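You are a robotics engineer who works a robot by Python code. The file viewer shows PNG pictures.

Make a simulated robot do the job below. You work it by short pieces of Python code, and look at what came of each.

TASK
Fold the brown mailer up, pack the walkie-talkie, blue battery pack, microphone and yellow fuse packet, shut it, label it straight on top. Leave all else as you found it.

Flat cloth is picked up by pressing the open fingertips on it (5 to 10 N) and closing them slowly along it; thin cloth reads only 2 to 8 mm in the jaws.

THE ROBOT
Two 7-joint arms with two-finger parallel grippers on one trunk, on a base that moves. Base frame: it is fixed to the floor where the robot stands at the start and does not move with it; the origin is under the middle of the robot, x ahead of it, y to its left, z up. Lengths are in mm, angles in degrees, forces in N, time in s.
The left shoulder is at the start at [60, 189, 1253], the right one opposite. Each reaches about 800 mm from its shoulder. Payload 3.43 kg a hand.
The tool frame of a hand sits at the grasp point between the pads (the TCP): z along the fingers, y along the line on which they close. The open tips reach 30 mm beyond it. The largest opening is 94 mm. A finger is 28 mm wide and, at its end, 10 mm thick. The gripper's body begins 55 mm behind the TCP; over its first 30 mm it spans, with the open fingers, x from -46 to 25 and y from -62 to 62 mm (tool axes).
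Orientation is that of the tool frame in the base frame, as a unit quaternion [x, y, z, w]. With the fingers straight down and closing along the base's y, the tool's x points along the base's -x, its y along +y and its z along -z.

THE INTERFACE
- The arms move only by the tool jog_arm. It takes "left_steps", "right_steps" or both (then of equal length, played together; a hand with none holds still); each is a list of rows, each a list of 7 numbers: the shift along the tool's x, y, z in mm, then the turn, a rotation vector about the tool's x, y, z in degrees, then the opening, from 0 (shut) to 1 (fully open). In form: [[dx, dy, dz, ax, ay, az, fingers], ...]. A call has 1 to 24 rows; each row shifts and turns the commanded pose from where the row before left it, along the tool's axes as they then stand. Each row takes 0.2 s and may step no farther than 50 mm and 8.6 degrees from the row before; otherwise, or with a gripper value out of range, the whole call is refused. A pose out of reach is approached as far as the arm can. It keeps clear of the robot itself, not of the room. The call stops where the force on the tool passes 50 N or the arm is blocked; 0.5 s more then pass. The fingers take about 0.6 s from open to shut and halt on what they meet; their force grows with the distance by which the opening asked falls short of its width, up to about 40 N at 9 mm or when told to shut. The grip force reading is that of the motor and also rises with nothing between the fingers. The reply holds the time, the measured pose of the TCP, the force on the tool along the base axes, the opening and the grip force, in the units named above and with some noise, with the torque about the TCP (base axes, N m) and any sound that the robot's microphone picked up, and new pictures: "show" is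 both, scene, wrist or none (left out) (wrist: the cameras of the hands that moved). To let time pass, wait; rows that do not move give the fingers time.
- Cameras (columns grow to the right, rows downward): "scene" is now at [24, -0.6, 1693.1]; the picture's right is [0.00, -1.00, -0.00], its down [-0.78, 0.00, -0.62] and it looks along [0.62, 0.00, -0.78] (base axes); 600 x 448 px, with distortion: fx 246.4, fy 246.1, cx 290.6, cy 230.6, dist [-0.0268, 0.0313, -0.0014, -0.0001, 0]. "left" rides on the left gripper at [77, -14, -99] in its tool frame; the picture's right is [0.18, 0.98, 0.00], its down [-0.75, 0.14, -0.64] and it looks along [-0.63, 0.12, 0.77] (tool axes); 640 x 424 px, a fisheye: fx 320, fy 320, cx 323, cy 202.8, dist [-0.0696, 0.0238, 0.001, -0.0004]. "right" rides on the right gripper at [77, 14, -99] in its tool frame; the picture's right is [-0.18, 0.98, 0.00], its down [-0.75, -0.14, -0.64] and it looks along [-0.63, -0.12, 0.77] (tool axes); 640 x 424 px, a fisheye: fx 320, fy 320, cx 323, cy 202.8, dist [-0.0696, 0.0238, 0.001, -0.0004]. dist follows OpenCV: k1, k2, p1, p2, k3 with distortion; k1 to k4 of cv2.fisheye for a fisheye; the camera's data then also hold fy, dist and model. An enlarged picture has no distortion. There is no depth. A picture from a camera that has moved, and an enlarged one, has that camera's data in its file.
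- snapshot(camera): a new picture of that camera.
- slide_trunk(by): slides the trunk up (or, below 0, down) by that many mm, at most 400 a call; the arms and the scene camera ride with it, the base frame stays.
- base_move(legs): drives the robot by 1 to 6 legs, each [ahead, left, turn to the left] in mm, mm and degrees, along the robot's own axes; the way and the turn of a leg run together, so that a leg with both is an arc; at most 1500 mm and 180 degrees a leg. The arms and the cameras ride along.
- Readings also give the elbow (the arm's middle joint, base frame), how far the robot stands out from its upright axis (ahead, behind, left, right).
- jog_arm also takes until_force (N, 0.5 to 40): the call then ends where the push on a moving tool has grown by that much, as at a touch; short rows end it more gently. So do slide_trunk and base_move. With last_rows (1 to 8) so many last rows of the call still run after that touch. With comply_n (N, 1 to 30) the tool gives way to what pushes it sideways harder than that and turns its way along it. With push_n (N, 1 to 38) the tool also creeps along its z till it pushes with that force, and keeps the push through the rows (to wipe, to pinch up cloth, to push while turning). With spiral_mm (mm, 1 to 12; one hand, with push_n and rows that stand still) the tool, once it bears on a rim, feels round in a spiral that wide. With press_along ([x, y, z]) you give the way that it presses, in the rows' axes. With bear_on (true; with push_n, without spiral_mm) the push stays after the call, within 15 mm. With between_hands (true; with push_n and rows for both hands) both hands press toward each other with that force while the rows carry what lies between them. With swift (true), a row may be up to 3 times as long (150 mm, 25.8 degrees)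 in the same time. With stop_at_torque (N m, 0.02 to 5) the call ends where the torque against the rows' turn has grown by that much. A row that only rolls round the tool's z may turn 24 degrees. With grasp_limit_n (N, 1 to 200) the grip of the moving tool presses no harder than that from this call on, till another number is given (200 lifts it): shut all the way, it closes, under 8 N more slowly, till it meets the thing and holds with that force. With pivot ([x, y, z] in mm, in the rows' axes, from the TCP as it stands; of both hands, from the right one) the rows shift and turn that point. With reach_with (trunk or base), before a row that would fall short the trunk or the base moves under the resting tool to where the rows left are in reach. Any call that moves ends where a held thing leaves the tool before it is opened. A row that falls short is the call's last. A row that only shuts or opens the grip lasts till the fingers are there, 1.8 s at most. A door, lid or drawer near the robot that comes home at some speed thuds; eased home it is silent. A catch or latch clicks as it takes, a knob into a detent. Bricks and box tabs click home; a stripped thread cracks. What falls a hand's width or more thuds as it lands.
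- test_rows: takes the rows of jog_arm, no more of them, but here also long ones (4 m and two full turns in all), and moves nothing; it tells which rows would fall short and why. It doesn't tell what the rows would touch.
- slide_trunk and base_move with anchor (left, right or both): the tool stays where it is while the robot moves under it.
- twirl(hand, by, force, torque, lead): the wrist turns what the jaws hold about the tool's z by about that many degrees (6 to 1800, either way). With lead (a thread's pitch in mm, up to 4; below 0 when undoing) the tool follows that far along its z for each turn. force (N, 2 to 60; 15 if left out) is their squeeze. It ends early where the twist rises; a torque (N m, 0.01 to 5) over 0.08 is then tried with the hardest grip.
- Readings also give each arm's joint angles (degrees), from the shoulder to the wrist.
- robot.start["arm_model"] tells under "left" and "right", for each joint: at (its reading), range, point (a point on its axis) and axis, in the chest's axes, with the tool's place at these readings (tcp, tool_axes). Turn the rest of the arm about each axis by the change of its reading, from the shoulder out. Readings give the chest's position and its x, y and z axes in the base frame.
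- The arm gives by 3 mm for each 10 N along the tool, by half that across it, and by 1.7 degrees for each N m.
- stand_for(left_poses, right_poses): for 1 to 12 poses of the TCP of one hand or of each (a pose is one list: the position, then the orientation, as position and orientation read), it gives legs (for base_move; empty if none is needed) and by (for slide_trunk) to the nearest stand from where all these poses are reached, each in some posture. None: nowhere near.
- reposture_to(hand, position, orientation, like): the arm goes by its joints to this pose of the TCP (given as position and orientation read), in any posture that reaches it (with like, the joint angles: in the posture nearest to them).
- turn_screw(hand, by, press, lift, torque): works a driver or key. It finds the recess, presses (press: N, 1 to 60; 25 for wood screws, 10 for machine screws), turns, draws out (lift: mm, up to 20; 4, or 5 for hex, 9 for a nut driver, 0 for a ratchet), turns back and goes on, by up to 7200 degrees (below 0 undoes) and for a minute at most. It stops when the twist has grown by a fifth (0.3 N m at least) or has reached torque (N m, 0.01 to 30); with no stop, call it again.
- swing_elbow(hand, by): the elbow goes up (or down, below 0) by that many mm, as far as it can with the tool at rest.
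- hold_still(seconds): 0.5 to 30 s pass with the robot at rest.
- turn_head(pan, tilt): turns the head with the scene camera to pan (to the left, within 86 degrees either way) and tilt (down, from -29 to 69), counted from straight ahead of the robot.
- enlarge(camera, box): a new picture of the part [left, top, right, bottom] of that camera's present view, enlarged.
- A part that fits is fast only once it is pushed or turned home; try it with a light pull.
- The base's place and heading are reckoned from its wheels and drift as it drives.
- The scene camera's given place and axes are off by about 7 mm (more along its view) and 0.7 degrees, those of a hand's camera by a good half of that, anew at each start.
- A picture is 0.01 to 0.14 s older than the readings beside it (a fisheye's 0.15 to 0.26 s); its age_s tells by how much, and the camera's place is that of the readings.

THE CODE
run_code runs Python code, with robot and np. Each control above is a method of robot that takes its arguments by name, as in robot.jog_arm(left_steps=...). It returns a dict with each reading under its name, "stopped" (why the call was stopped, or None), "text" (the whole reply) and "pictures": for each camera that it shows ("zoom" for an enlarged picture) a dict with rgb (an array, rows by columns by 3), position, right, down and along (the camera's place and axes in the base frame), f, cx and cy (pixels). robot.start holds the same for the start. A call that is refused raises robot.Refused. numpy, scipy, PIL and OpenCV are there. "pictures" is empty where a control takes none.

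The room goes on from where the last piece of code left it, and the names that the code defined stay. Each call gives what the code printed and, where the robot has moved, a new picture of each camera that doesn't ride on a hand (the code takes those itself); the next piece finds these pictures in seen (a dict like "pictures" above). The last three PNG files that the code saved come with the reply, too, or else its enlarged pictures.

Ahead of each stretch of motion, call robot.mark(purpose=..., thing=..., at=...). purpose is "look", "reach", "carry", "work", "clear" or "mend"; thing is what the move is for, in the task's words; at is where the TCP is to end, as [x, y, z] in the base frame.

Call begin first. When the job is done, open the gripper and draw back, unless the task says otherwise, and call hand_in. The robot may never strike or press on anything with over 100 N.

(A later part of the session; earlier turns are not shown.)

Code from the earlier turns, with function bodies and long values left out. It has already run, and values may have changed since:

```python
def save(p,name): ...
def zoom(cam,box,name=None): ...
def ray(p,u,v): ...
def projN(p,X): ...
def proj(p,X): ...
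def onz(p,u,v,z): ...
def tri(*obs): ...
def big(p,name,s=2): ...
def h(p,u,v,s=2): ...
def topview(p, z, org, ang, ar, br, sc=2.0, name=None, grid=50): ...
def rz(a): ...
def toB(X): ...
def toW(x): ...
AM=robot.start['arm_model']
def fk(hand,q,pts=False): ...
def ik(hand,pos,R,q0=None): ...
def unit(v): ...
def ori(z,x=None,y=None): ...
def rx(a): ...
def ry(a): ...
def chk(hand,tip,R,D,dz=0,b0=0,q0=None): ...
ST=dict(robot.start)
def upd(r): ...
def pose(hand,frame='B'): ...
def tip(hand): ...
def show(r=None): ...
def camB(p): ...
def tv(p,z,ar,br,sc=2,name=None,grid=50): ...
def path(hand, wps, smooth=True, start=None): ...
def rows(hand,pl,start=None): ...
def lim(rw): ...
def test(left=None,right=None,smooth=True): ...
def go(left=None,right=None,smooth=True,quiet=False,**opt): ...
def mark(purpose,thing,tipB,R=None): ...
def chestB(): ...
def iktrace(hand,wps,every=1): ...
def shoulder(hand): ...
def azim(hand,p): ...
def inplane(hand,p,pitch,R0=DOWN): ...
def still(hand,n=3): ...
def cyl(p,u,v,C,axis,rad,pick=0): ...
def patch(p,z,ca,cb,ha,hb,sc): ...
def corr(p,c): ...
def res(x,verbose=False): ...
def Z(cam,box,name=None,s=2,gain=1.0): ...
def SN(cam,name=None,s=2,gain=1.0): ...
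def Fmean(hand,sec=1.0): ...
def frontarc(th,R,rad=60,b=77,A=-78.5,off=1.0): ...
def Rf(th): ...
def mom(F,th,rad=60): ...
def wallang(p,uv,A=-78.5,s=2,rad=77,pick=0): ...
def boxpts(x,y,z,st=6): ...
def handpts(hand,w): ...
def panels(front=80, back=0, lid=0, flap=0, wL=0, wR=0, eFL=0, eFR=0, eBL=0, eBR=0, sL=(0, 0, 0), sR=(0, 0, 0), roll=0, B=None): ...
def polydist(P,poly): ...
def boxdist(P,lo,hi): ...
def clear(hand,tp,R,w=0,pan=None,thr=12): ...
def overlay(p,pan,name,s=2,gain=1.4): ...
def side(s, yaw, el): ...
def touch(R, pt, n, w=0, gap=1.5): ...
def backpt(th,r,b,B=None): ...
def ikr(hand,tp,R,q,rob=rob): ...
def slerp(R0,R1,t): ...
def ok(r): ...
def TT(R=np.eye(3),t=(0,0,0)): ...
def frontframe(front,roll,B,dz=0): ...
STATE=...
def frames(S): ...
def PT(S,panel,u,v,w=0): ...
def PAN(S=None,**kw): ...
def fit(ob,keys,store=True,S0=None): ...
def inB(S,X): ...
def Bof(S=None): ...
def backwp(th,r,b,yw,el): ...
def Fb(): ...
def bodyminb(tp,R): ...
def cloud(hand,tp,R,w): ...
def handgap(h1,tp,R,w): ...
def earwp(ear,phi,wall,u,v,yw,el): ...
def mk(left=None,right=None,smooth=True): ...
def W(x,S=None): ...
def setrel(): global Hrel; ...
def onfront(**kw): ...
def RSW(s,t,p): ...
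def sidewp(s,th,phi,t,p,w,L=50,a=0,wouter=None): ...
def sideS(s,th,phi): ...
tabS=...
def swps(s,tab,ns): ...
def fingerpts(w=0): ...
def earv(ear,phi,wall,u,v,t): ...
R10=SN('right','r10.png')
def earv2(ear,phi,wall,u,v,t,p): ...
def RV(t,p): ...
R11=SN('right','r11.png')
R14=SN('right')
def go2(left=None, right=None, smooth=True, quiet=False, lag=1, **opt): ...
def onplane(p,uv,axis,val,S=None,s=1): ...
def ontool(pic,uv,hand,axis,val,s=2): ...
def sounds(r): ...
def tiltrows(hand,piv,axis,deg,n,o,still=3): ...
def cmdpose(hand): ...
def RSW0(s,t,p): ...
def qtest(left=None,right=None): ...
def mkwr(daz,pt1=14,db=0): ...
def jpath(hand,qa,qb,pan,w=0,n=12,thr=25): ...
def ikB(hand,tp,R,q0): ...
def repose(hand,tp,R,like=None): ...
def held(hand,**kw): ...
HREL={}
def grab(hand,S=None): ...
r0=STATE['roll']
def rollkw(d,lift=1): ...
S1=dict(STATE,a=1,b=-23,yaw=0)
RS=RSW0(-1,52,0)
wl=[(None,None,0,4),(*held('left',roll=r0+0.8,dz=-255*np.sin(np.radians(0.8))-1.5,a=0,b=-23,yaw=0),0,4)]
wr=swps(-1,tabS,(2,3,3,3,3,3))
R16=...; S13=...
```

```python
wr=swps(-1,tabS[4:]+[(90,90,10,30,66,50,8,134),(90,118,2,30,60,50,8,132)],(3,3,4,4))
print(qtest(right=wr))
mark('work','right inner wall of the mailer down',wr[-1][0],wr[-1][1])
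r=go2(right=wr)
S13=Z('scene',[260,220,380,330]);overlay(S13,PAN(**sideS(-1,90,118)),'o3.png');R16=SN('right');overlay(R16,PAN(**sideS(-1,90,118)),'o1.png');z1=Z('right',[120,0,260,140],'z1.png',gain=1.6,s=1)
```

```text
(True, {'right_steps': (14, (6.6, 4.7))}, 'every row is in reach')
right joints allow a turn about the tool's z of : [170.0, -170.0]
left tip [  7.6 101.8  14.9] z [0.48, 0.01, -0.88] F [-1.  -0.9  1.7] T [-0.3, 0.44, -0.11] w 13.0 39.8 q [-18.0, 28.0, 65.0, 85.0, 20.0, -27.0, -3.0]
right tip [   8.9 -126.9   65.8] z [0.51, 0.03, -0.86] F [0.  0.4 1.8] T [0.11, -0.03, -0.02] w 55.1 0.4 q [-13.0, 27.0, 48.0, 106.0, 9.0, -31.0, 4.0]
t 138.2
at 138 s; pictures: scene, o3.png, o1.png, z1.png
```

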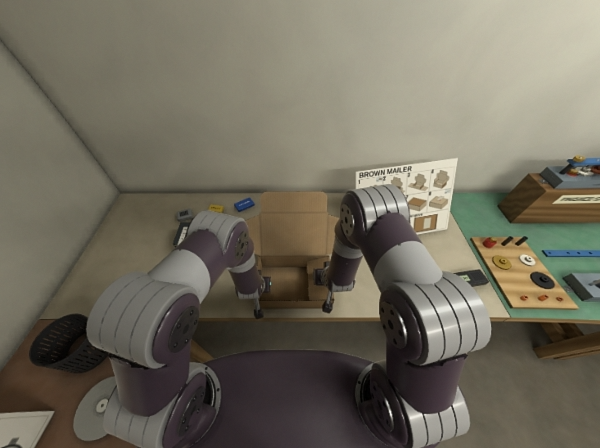

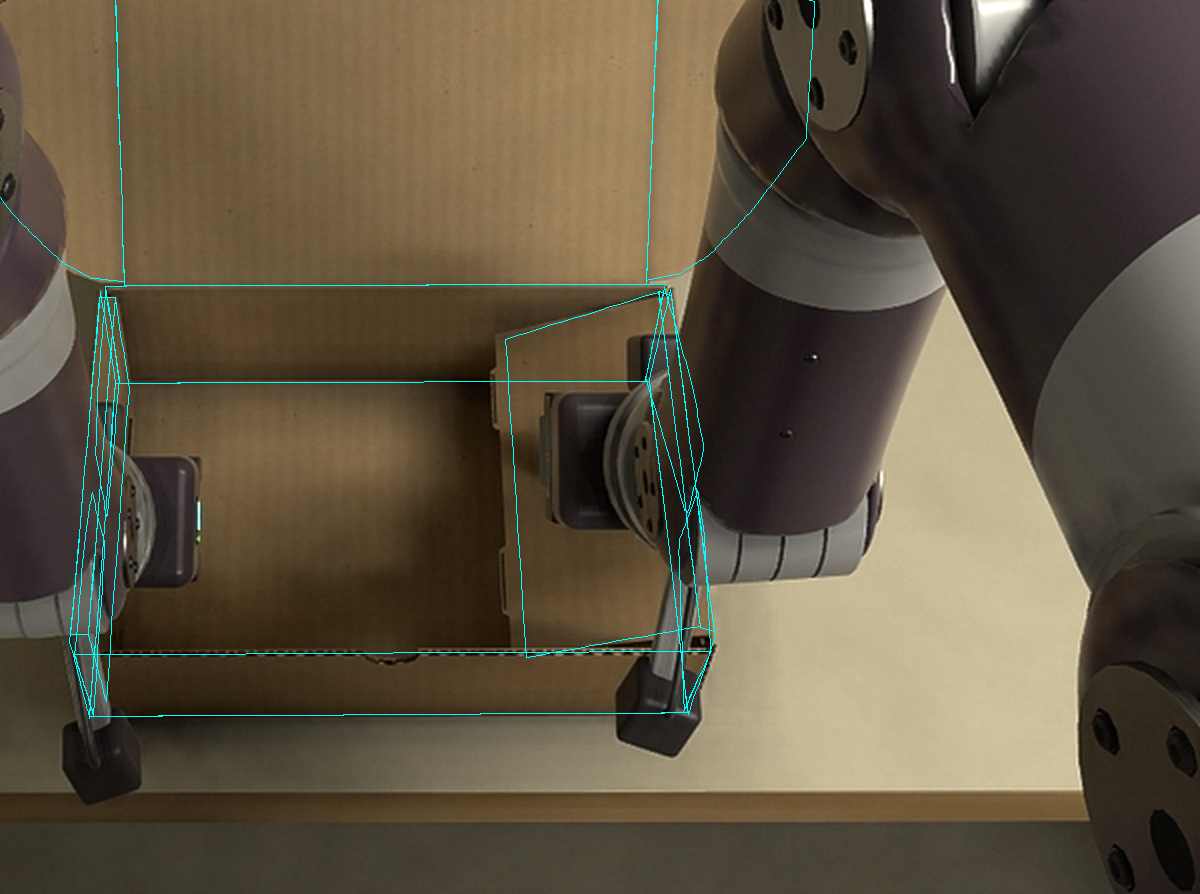

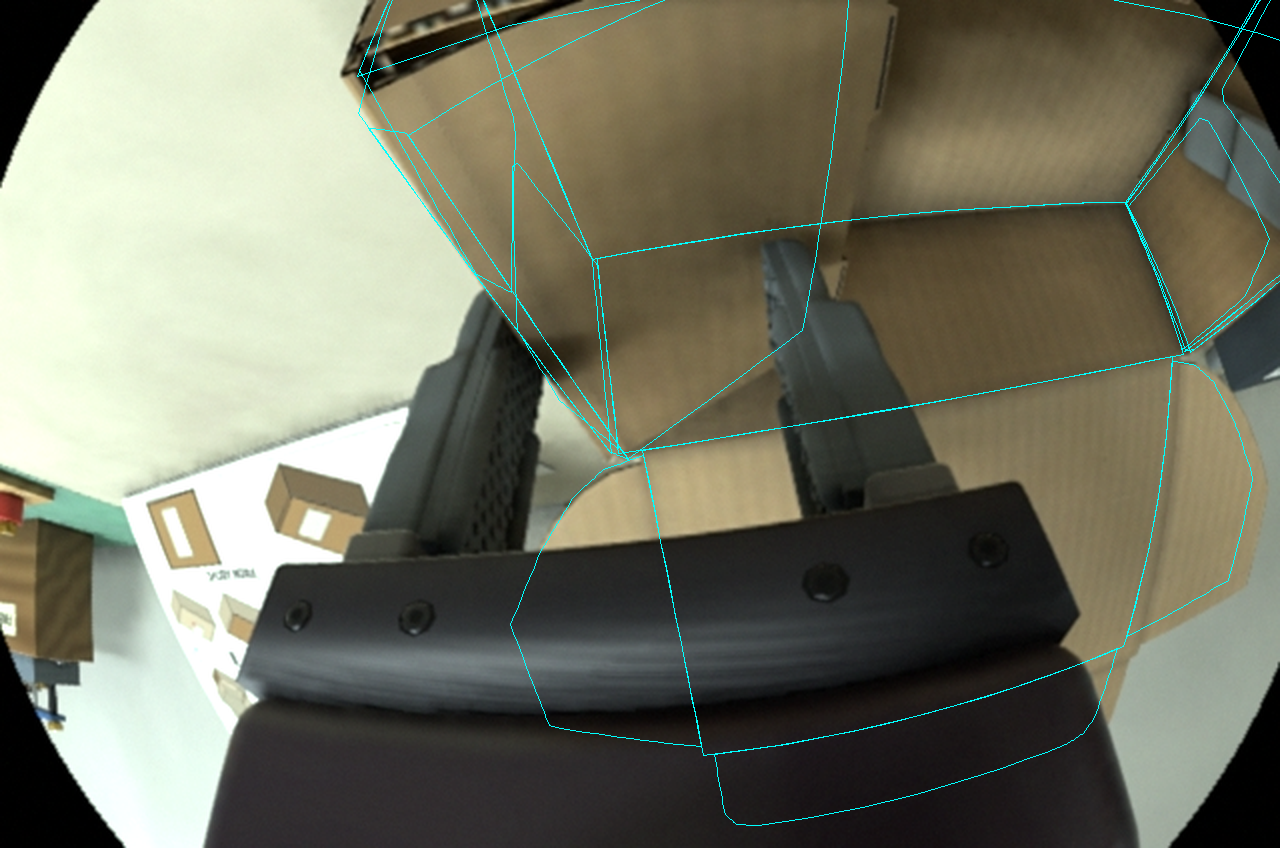

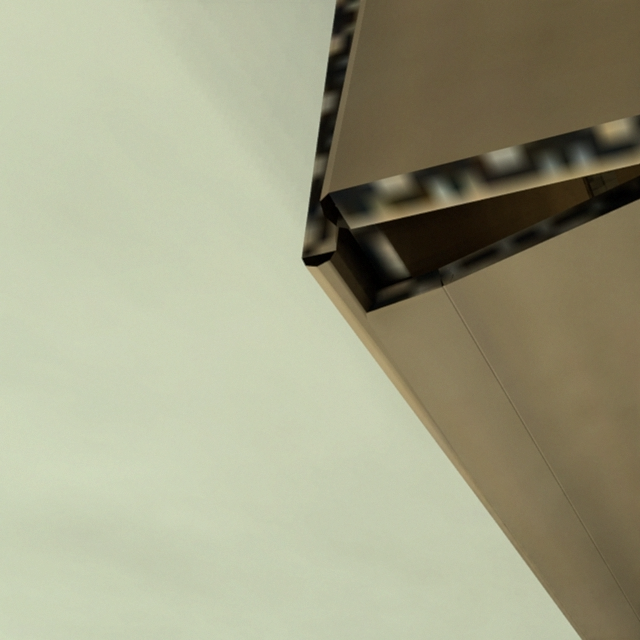

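```python
wr=swps(-1,[(90,140,0,30,45,50,8,131.5),(90,160,0,30,30,50,8,131)],(5,4))
print([np.round(inB(STATE,w[0]),1) for w in wr],[w[2]*94 for w in wr])
mark('work','right inner wall of the mailer down',wr[-1][0],wr[-1][1])
r=go2(right=wr,until_force=12,grasp_limit_n=20)
R16=SN('right','r16.png',gain=1.3);z1=Z('right',[160,20,300,160],'z1.png',gain=1.6,s=1)
```

```text
[array([   8.1, -109.8,   50.4]), array([   8.1, -116.6,   39.5])] [np.float64(43.47487653932032), np.float64(28.809281239151378)]
right joints allow a turn about the tool's z of : [170.0, -170.0]
left tip [  7.5 102.5  14.4] z [0.48, 0.01, -0.88] F [-0.7  1.2  1.1] T [-0.08, 0.5, 0.14] w 13.0 40.0 q [-18.0, 28.0, 65.0, 85.0, 20.0, -26.0, -3.0]
right tip [  10.  -138.5   43.2] z [0.5, 0.0, -0.87] F [ 1.6 -1.8  4.6] T [0.07, -0.06, 0.0] w 29.7 3.0 q [-12.0, 32.0, 49.0, 102.0, 11.0, -33.0, 1.0]
t 140.4
at 140 s; pictures: scene, r16.png, z1.png
```

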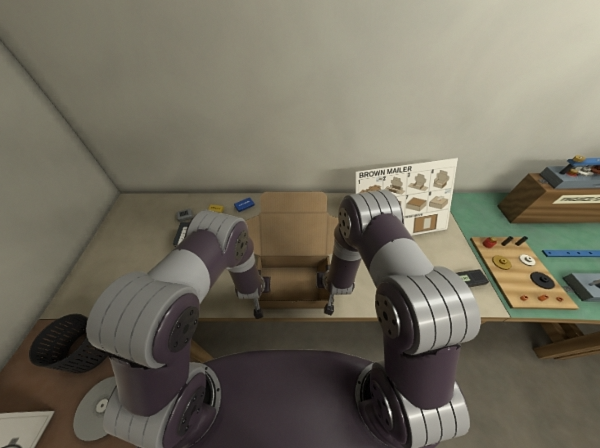

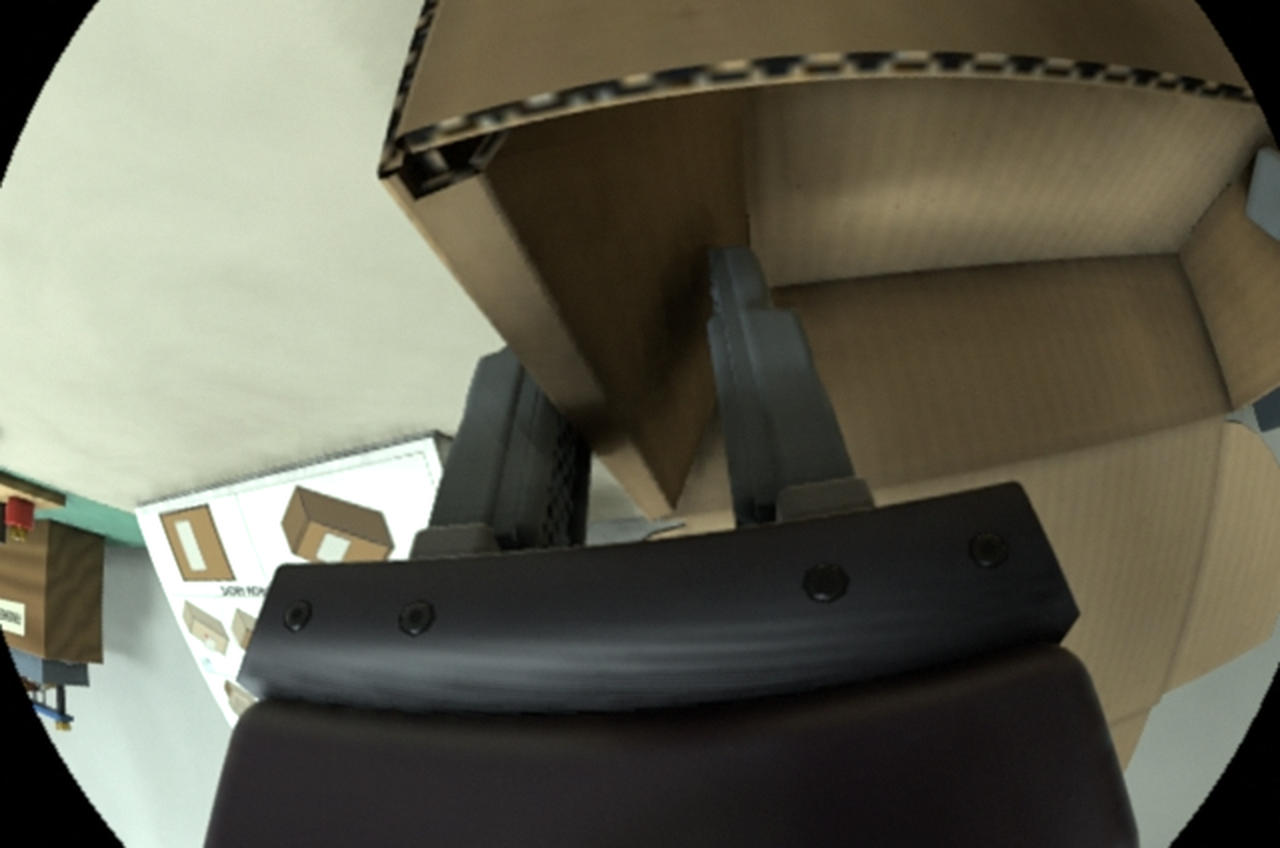

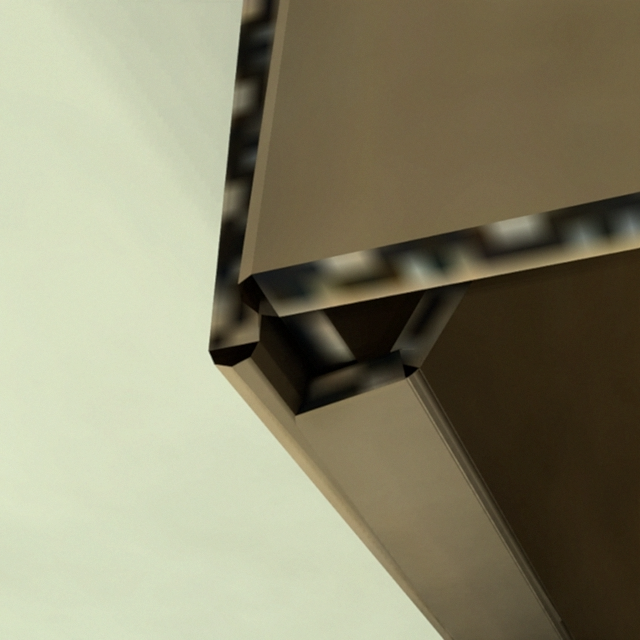

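```python
wr=[(W((9,-123,35)),RSW(-1,-1.5,30),18/94,3),(W((9,-127.2,31)),RSW(-1,-3.5,30),0,2),(None,None,0,3)]
mark('work','right inner wall of the mailer home',wr[1][0],wr[1][1])
r=go2(right=wr,grasp_limit_n=18);print(sounds(r))
R16=SN('right','r16.png',gain=1.3);z1=Z('right',[190,60,330,200],'z1.png',gain=1.6,s=1)
```

```text
left_mean force : [5.6, -4.5, -1.06]
right_mean force : [-7.2, 17.35, 25.76]
right joints allow a turn about the tool's z of : [180.0, -170.0]
left tip [  6.9 102.7  14.7] z [0.47, 0.0, -0.88] F [ 3.6 -5.6 -0.8] T [-0.27, 1.01, -0.03] w 13.0 40.5 q [-18.0, 28.0, 64.0, 85.0, 20.0, -25.0, -3.0]
right tip [  10.4 -143.3   39.4] z [0.5, -0.03, -0.86] F [-1.9 17.8 25.4] T [1.28, 0.31, 0.41] w 27.1 18.0 q [-12.0, 33.0, 49.0, 101.0, 14.0, -34.0, -1.0]
t 142.3
[]
at 142 s; pictures: scene, r16.png, z1.png
```

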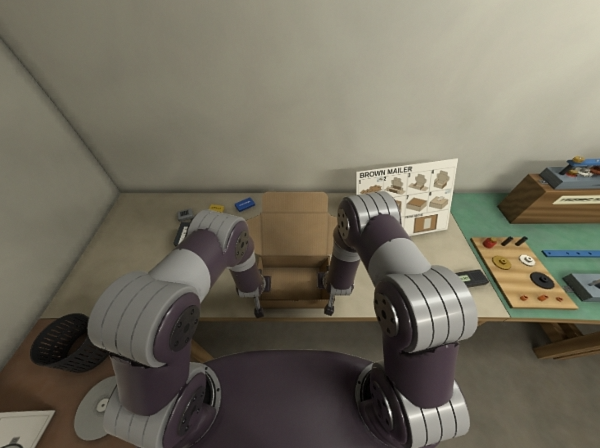

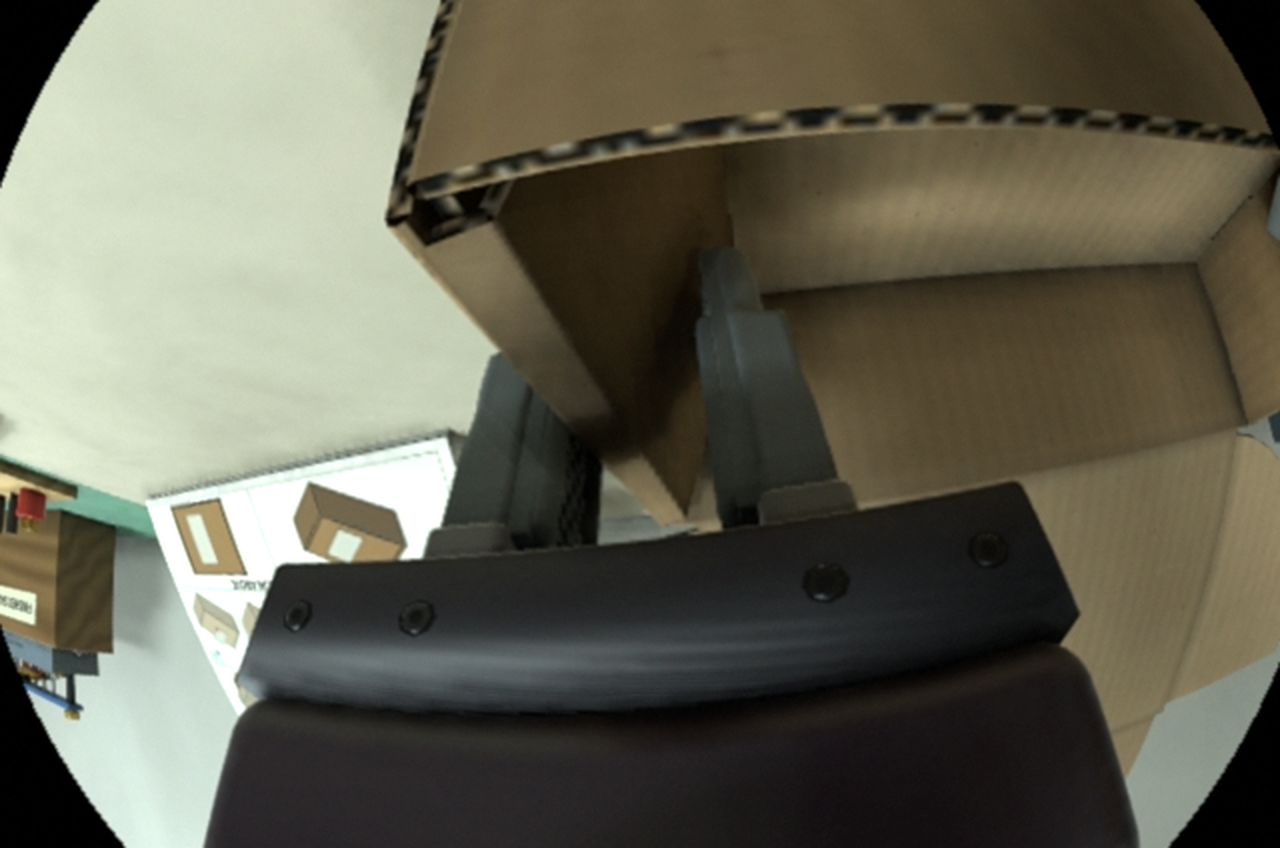

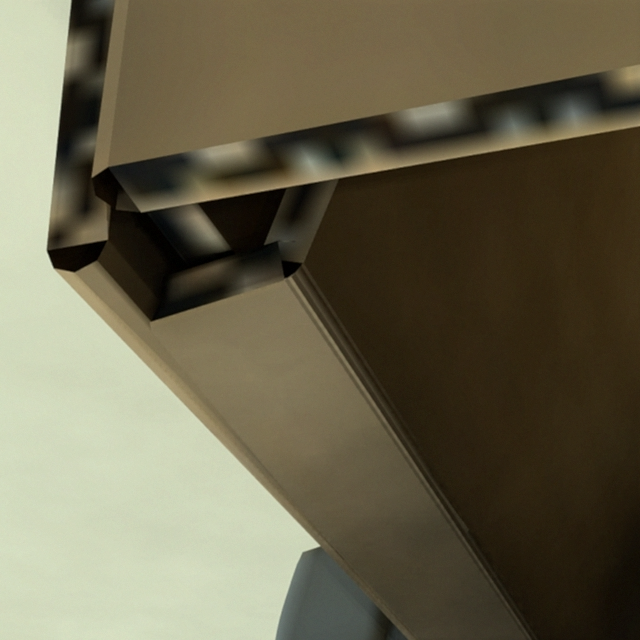

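```python
print(np.round(inB(STATE,cmdpose('right')[0]+30*cmdpose('right')[1][:,2]),1))
wr=[(W((9,-124,40)),RSW(-1,-2,30),0,3),(W((9,-126.2,41.5)),RSW(-1,-3,30),0,2),(None,None,0,3)]
mark('work','right inner wall of the mailer home',wr[1][0],wr[1][1])
r=go(right=wr,grasp_limit_n=22);print(sounds(r))
R16=SN('right','r16.png',gain=1.3);z1=Z('right',[190,60,330,200],'z1.png',gain=1.6,s=1)
```

```text
[  11.6 -123.9   31.9]
left_mean force : [3.12, -11.75, -0.71]
right_mean force : [-3.39, 11.61, 3.05]
right joints allow a turn about the tool's z of : [200.0, -170.0]
left tip [ 7.4 98.3 14.6] z [0.48, -0.0, -0.88] F [ -0.4 -10.5  -0.4] T [-0.47, 0.53, -0.21] w 13.1 39.8 q [-18.0, 28.0, 65.0, 85.0, 19.0, -26.0, -2.0]
right tip [   7.5 -150.4   41.7] z [0.49, -0.03, -0.87] F [-0.6  9.5  3.2] T [1.12, -0.11, 0.28] w 23.1 19.2 q [-11.0, 32.0, 49.0, 102.0, 14.0, -33.0, -1.0]
t 144.4
[]
at 144 s; pictures: scene, r16.png, z1.png
```

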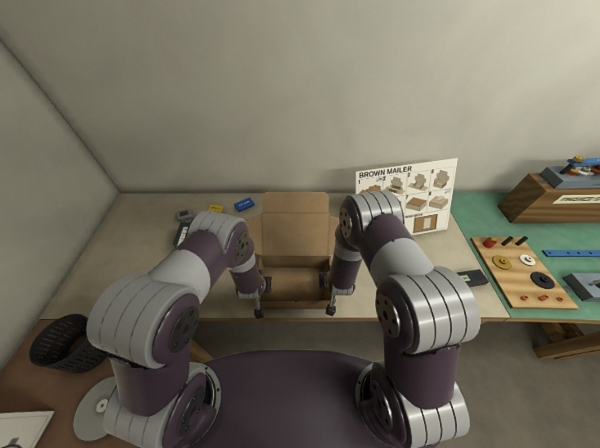

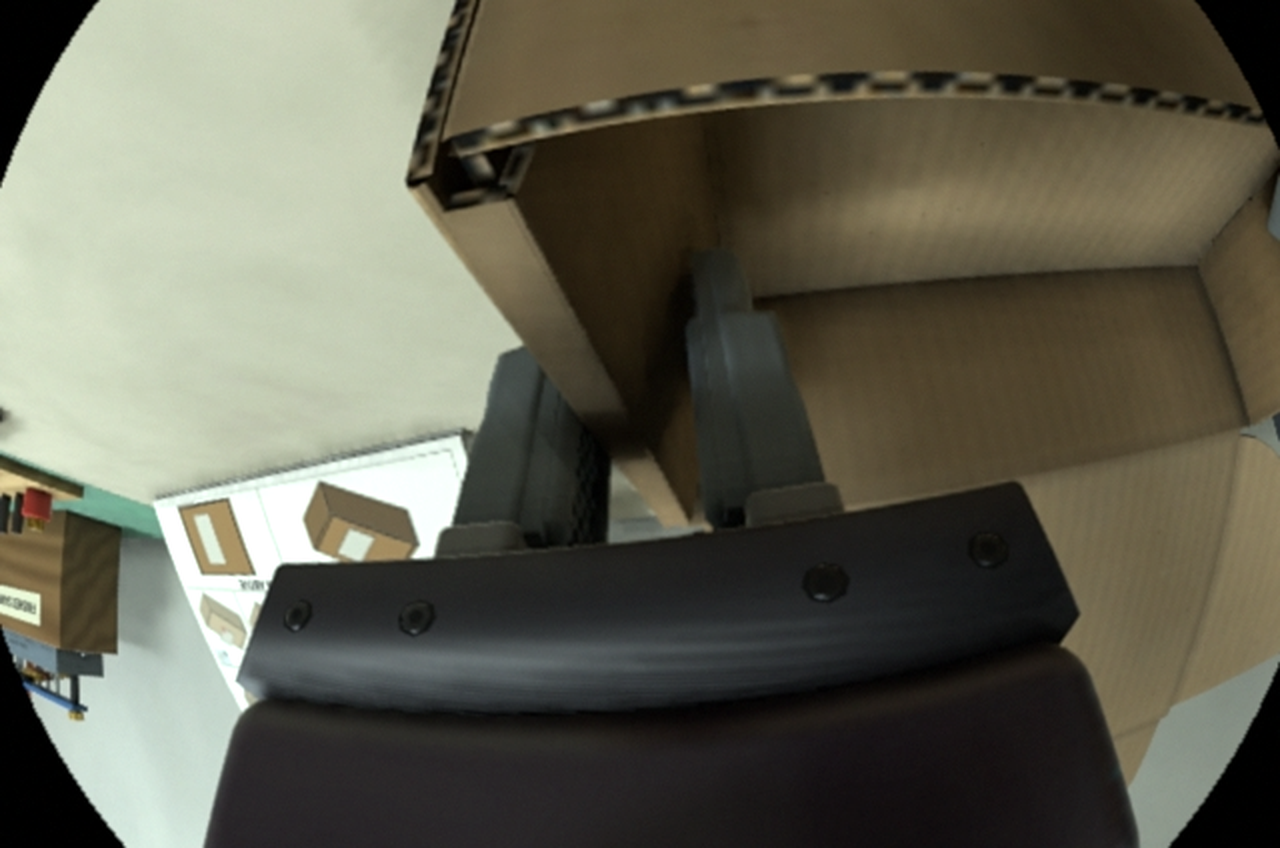

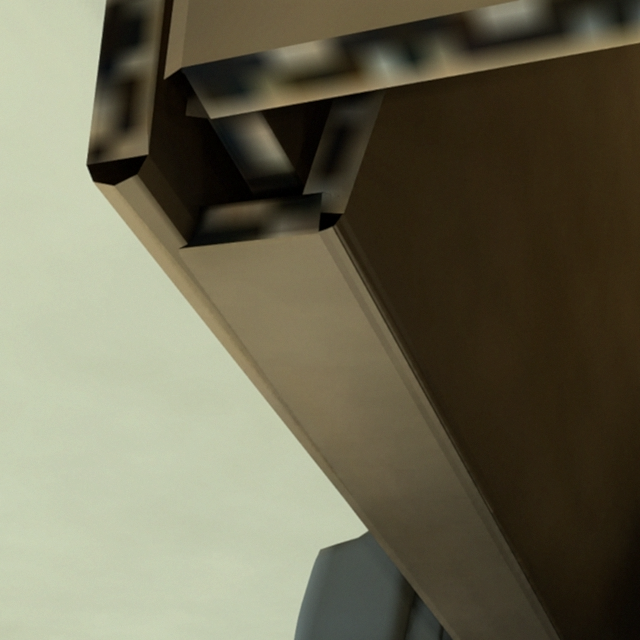

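```python
p,R=cmdpose('right');tc=p+30*R[:,2];print(tc)
wr=[(tc+[0,0.5,2],R,0,2),(None,None,0,4)]
r=go(right=wr,grasp_limit_n=200);print(sounds(r))
R16=SN('right','r16.png',gain=1.3);z1=Z('right',[190,40,330,180],'z1.png',gain=1.6,s=1)
```

```text
[   7.8 -152.5   40.8]
left_mean force : [0.81, -4.75, 0.38]
right_mean force : [-0.5, 2.94, 3.31]
right joints allow a turn about the tool's z of : [200.0, -170.0]
left tip [  7.  100.3  15.6] z [0.48, 0.0, -0.88] F [-0.5 -5.   0.2] T [-0.22, 0.4, -0.25] w 13.0 39.7 q [-18.0, 28.0, 65.0, 85.0, 19.0, -26.0, -2.0]
right tip [   7.8 -151.5   42.7] z [0.49, -0.05, -0.87] F [1.  2.2 2.6] T [0.47, -0.04, 0.34] w 12.9 38.9 q [-12.0, 32.0, 49.0, 103.0, 16.0, -33.0, -3.0]
t 145.6
[]
at 146 s; pictures: scene, r16.png, z1.png
```

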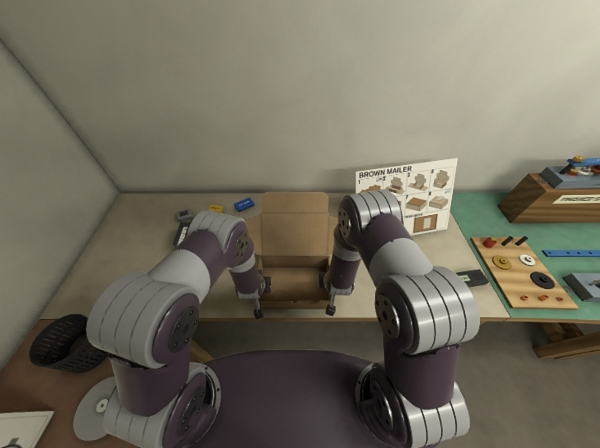

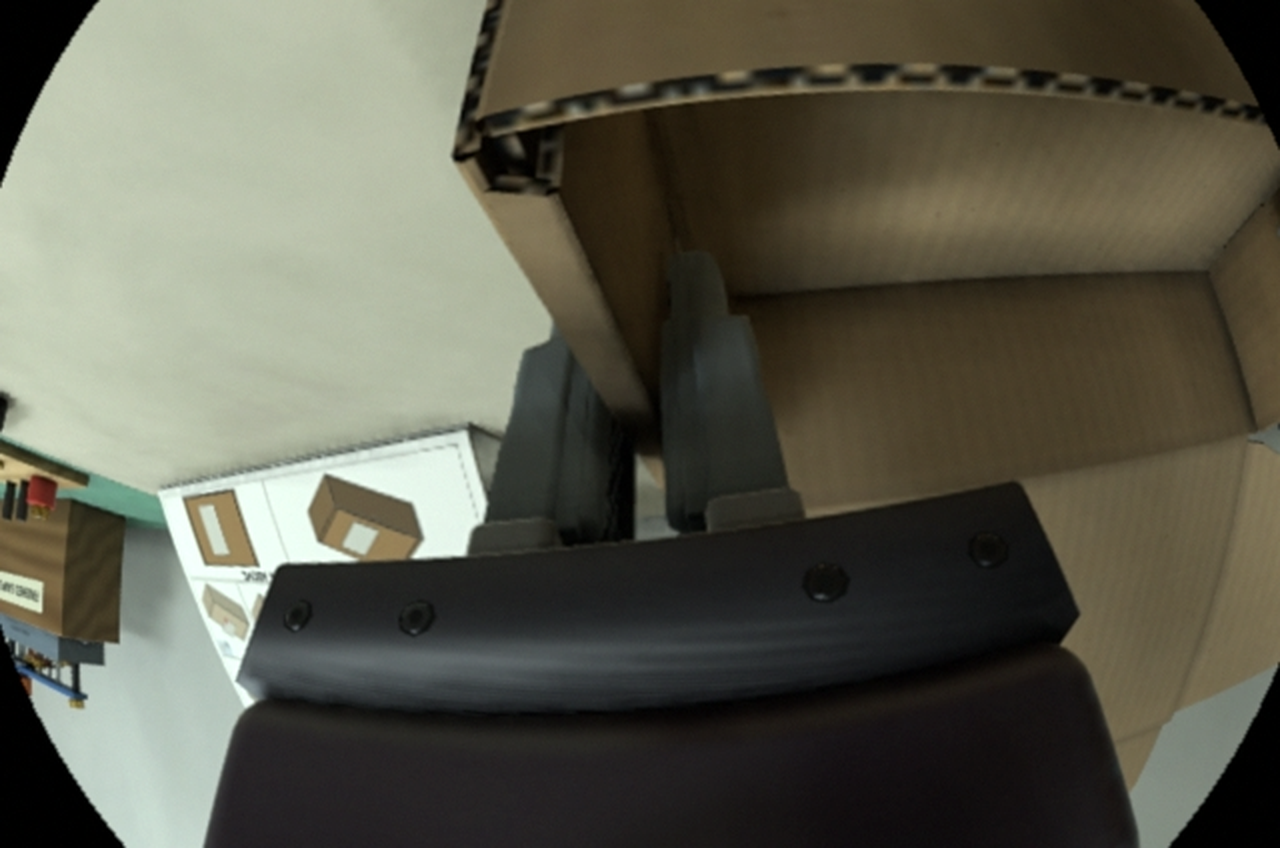

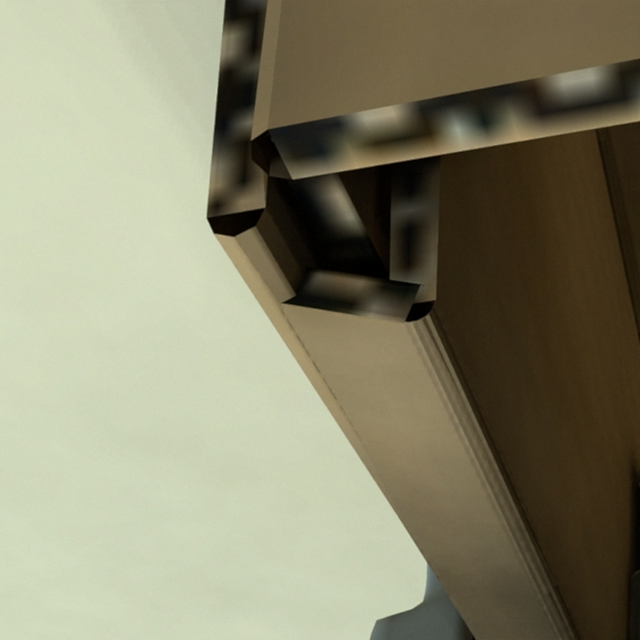

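```python
Rr=pose('right')[1];pa=Rr.T@np.array([0,0,-1.]);pa[1]=0;pa=unit(pa)
mark('work','press the right inner wall of the mailer home',W((9,-129,15)),Rr)
r=upd(robot.jog_arm(right_steps=[[*[float(x) for x in pa*4],0,0,0,0]]*3+[[0,0,0,0,0,0,0]]*10,push_n=36,press_along=[float(x) for x in pa],grasp_limit_n=5));show(r);print(sounds(r))
z1=Z('right',[190,120,330,260],'z1.png',gain=1.6,s=1)
```

```text
left_mean force : [1.97, -4.39, 0.37]
right_mean force : [-1.26, 6.24, 25.79]
right joints allow a turn about the tool's z of : [180.0, -170.0]
heard : click, click
left tip [  5.5 101.3  15.2] z [0.47, 0.01, -0.88] F [ 0.9 -5.7 -0.6] T [-0.25, 0.94, -0.01] w 13.0 40.0 q [-18.0, 28.0, 65.0, 85.0, 20.0, -26.0, -3.0]
right tip [   6.7 -152.4   12.6] z [0.47, -0.06, -0.88] F [-0.3  4.  35.4] T [0.17, 1.38, 0.06] w 16.3 4.5 q [-12.0, 38.0, 49.0, 98.0, 17.0, -32.0, -4.0]
t 148.4
[('heard', 'click, click')]
at 148 s; pictures: scene, z1.png
```

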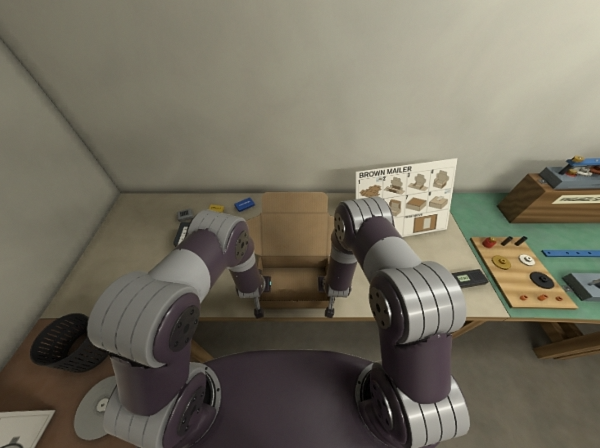

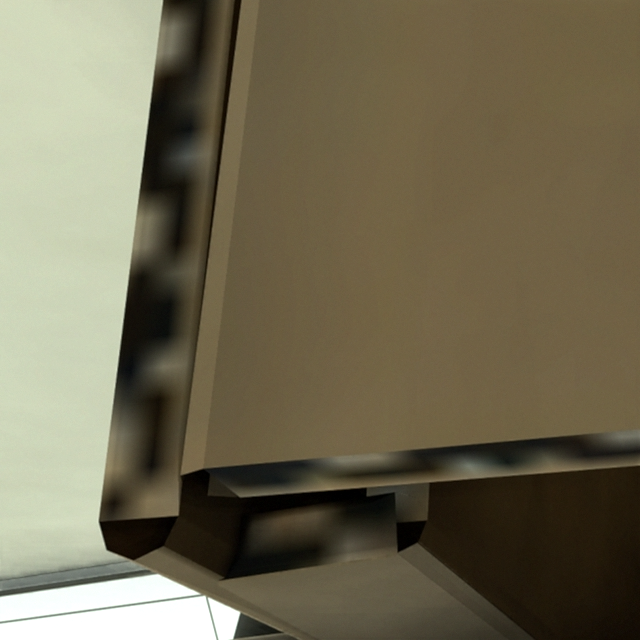

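```python
m=AM['left'];print(np.round(m['point']),m['tcp']);print(chestB())
P=np.array(m['point']);print('upper',np.linalg.norm(P[3]-P[1]),'fore',np.linalg.norm(P[5]-P[3]))
print(ST['stands out'],ST['robot x, y, heading'],toB(np.r_[ST['robot x, y, heading'][:2],0]))
A1=Z('scene',[165,185,265,255],'a1.png',gain=1.3)
A2=Z('scene',[435,255,505,305],'a2.png',gain=1.5)
A3=SN('left','a3.png',gain=1.4)
```

```text
[[  58.  189. -100.]
 [  58.  189.    0.]
 [ 181.  169.   98.]
 [ 329.  145.  162.]
 [ 409.  132.  116.]
 [ 524.  113.  -26.]
 [ 524.  113.  -96.]] [524.9, 112.6, -231.0]
(array([-431. ,   -4.6,  392.2]), array([[ 1., -0., -0.],
       [ 0.,  1.,  0.],
       [ 0., -0.,  1.]]))
upper 318.60043942217027 fore 272.69002548681533
[447.0, 248.0, 272.0, 265.0] [208.5, 90.1, 16.2] [-425.5   -9.3 -862. ]
at 148 s; pictures: a1.png, a2.png, a3.png
```

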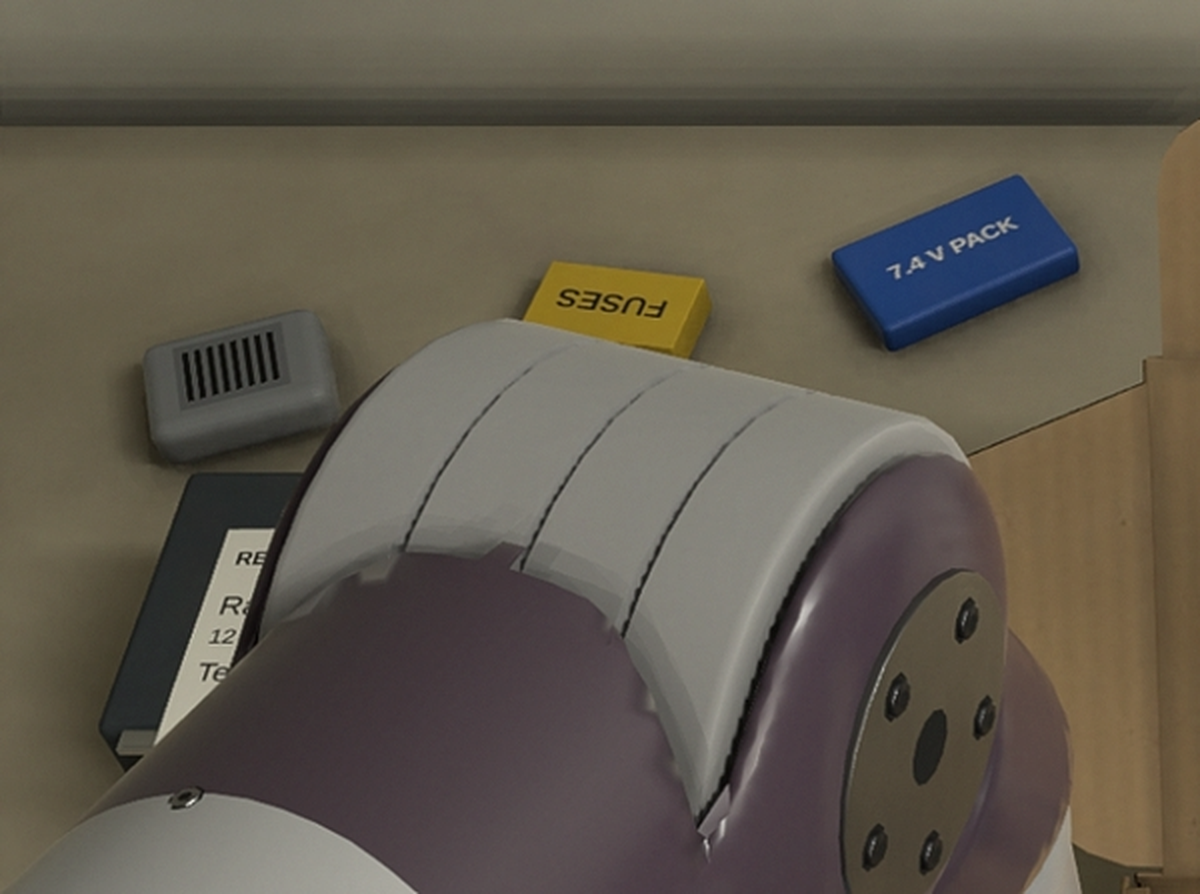

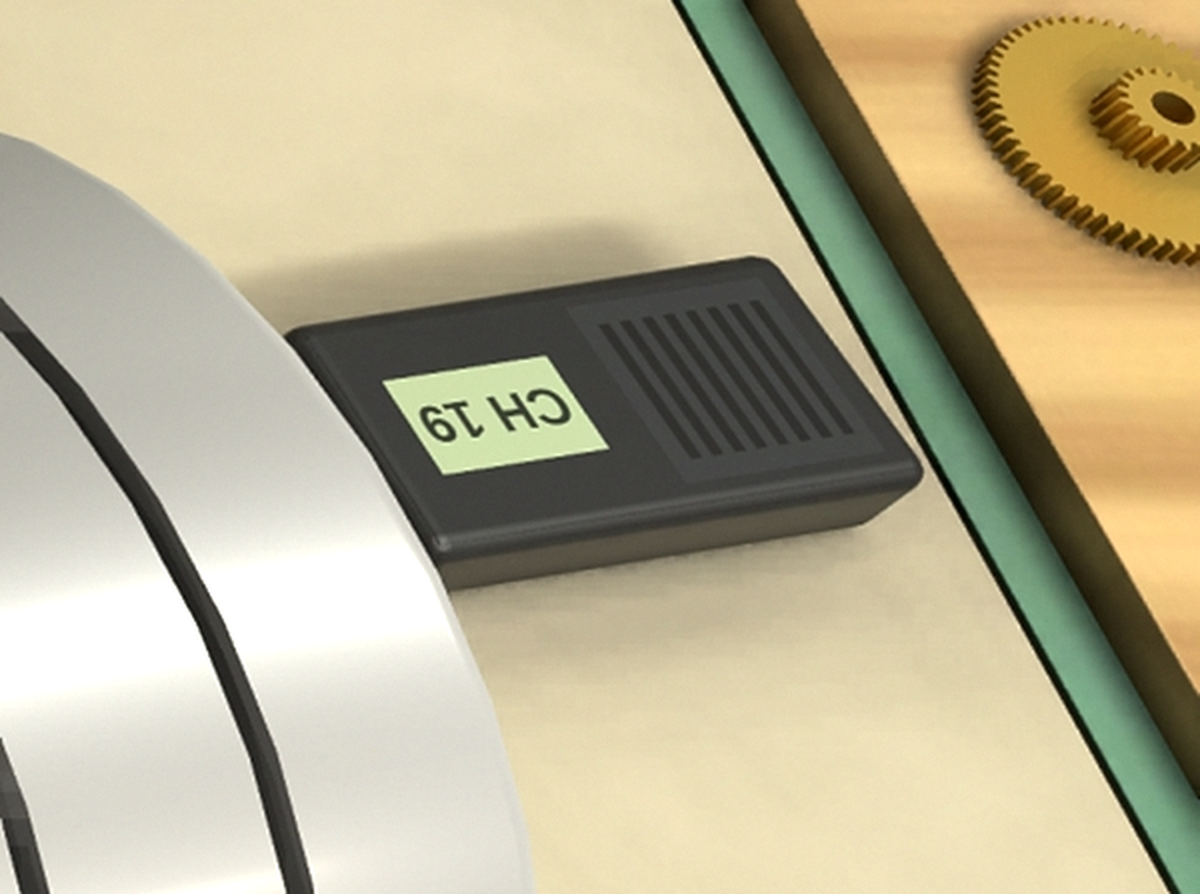

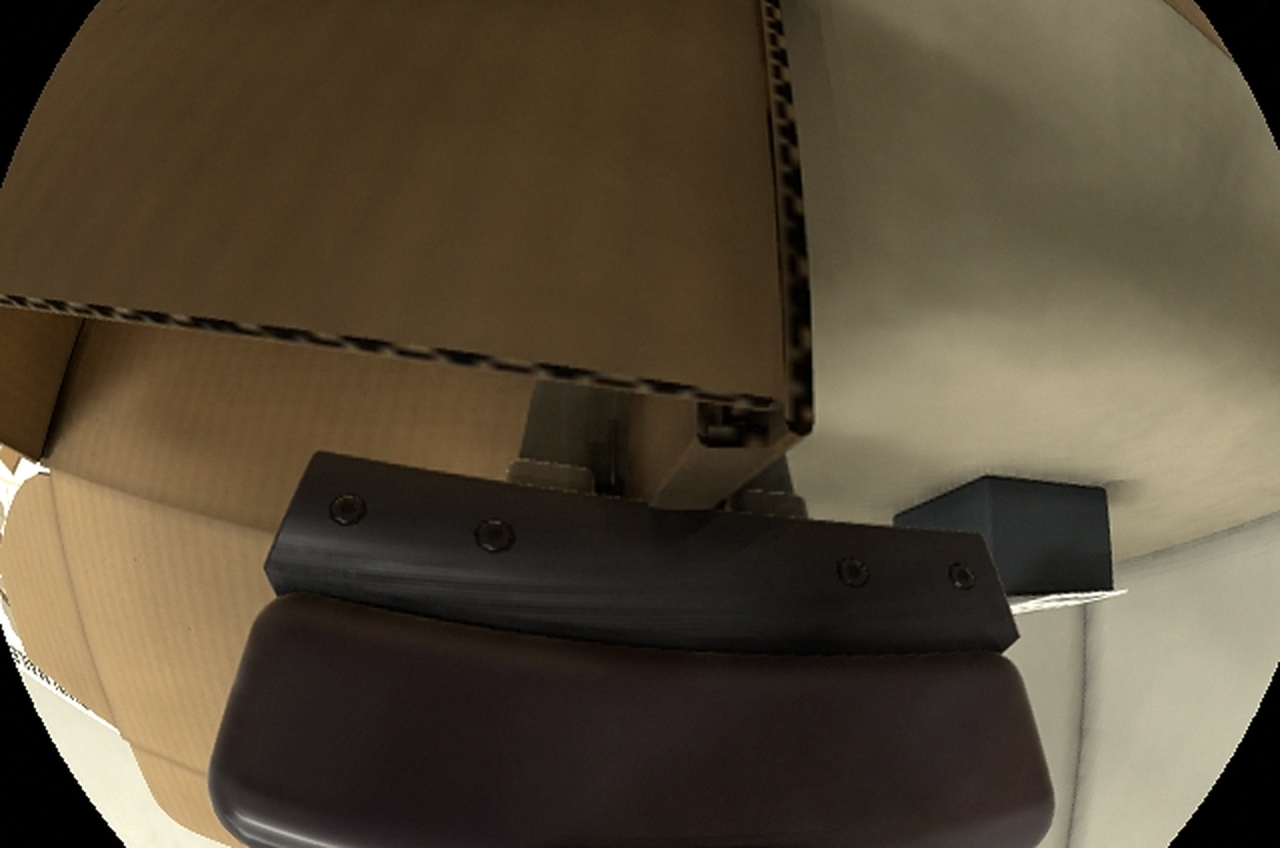

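```python
big(dict(rgb=np.clip(R10['rgb']*1.8,0,255).astype(np.uint8)),'b1.png',2)
big(dict(rgb=np.clip(R11['rgb']*1.8,0,255).astype(np.uint8)),'b2.png',2)
big(dict(rgb=np.clip(R14['rgb']*1.8,0,255).astype(np.uint8)),'b3.png',2)
```

```text
at 148 s; pictures: b1.png, b2.png, b3.png
```

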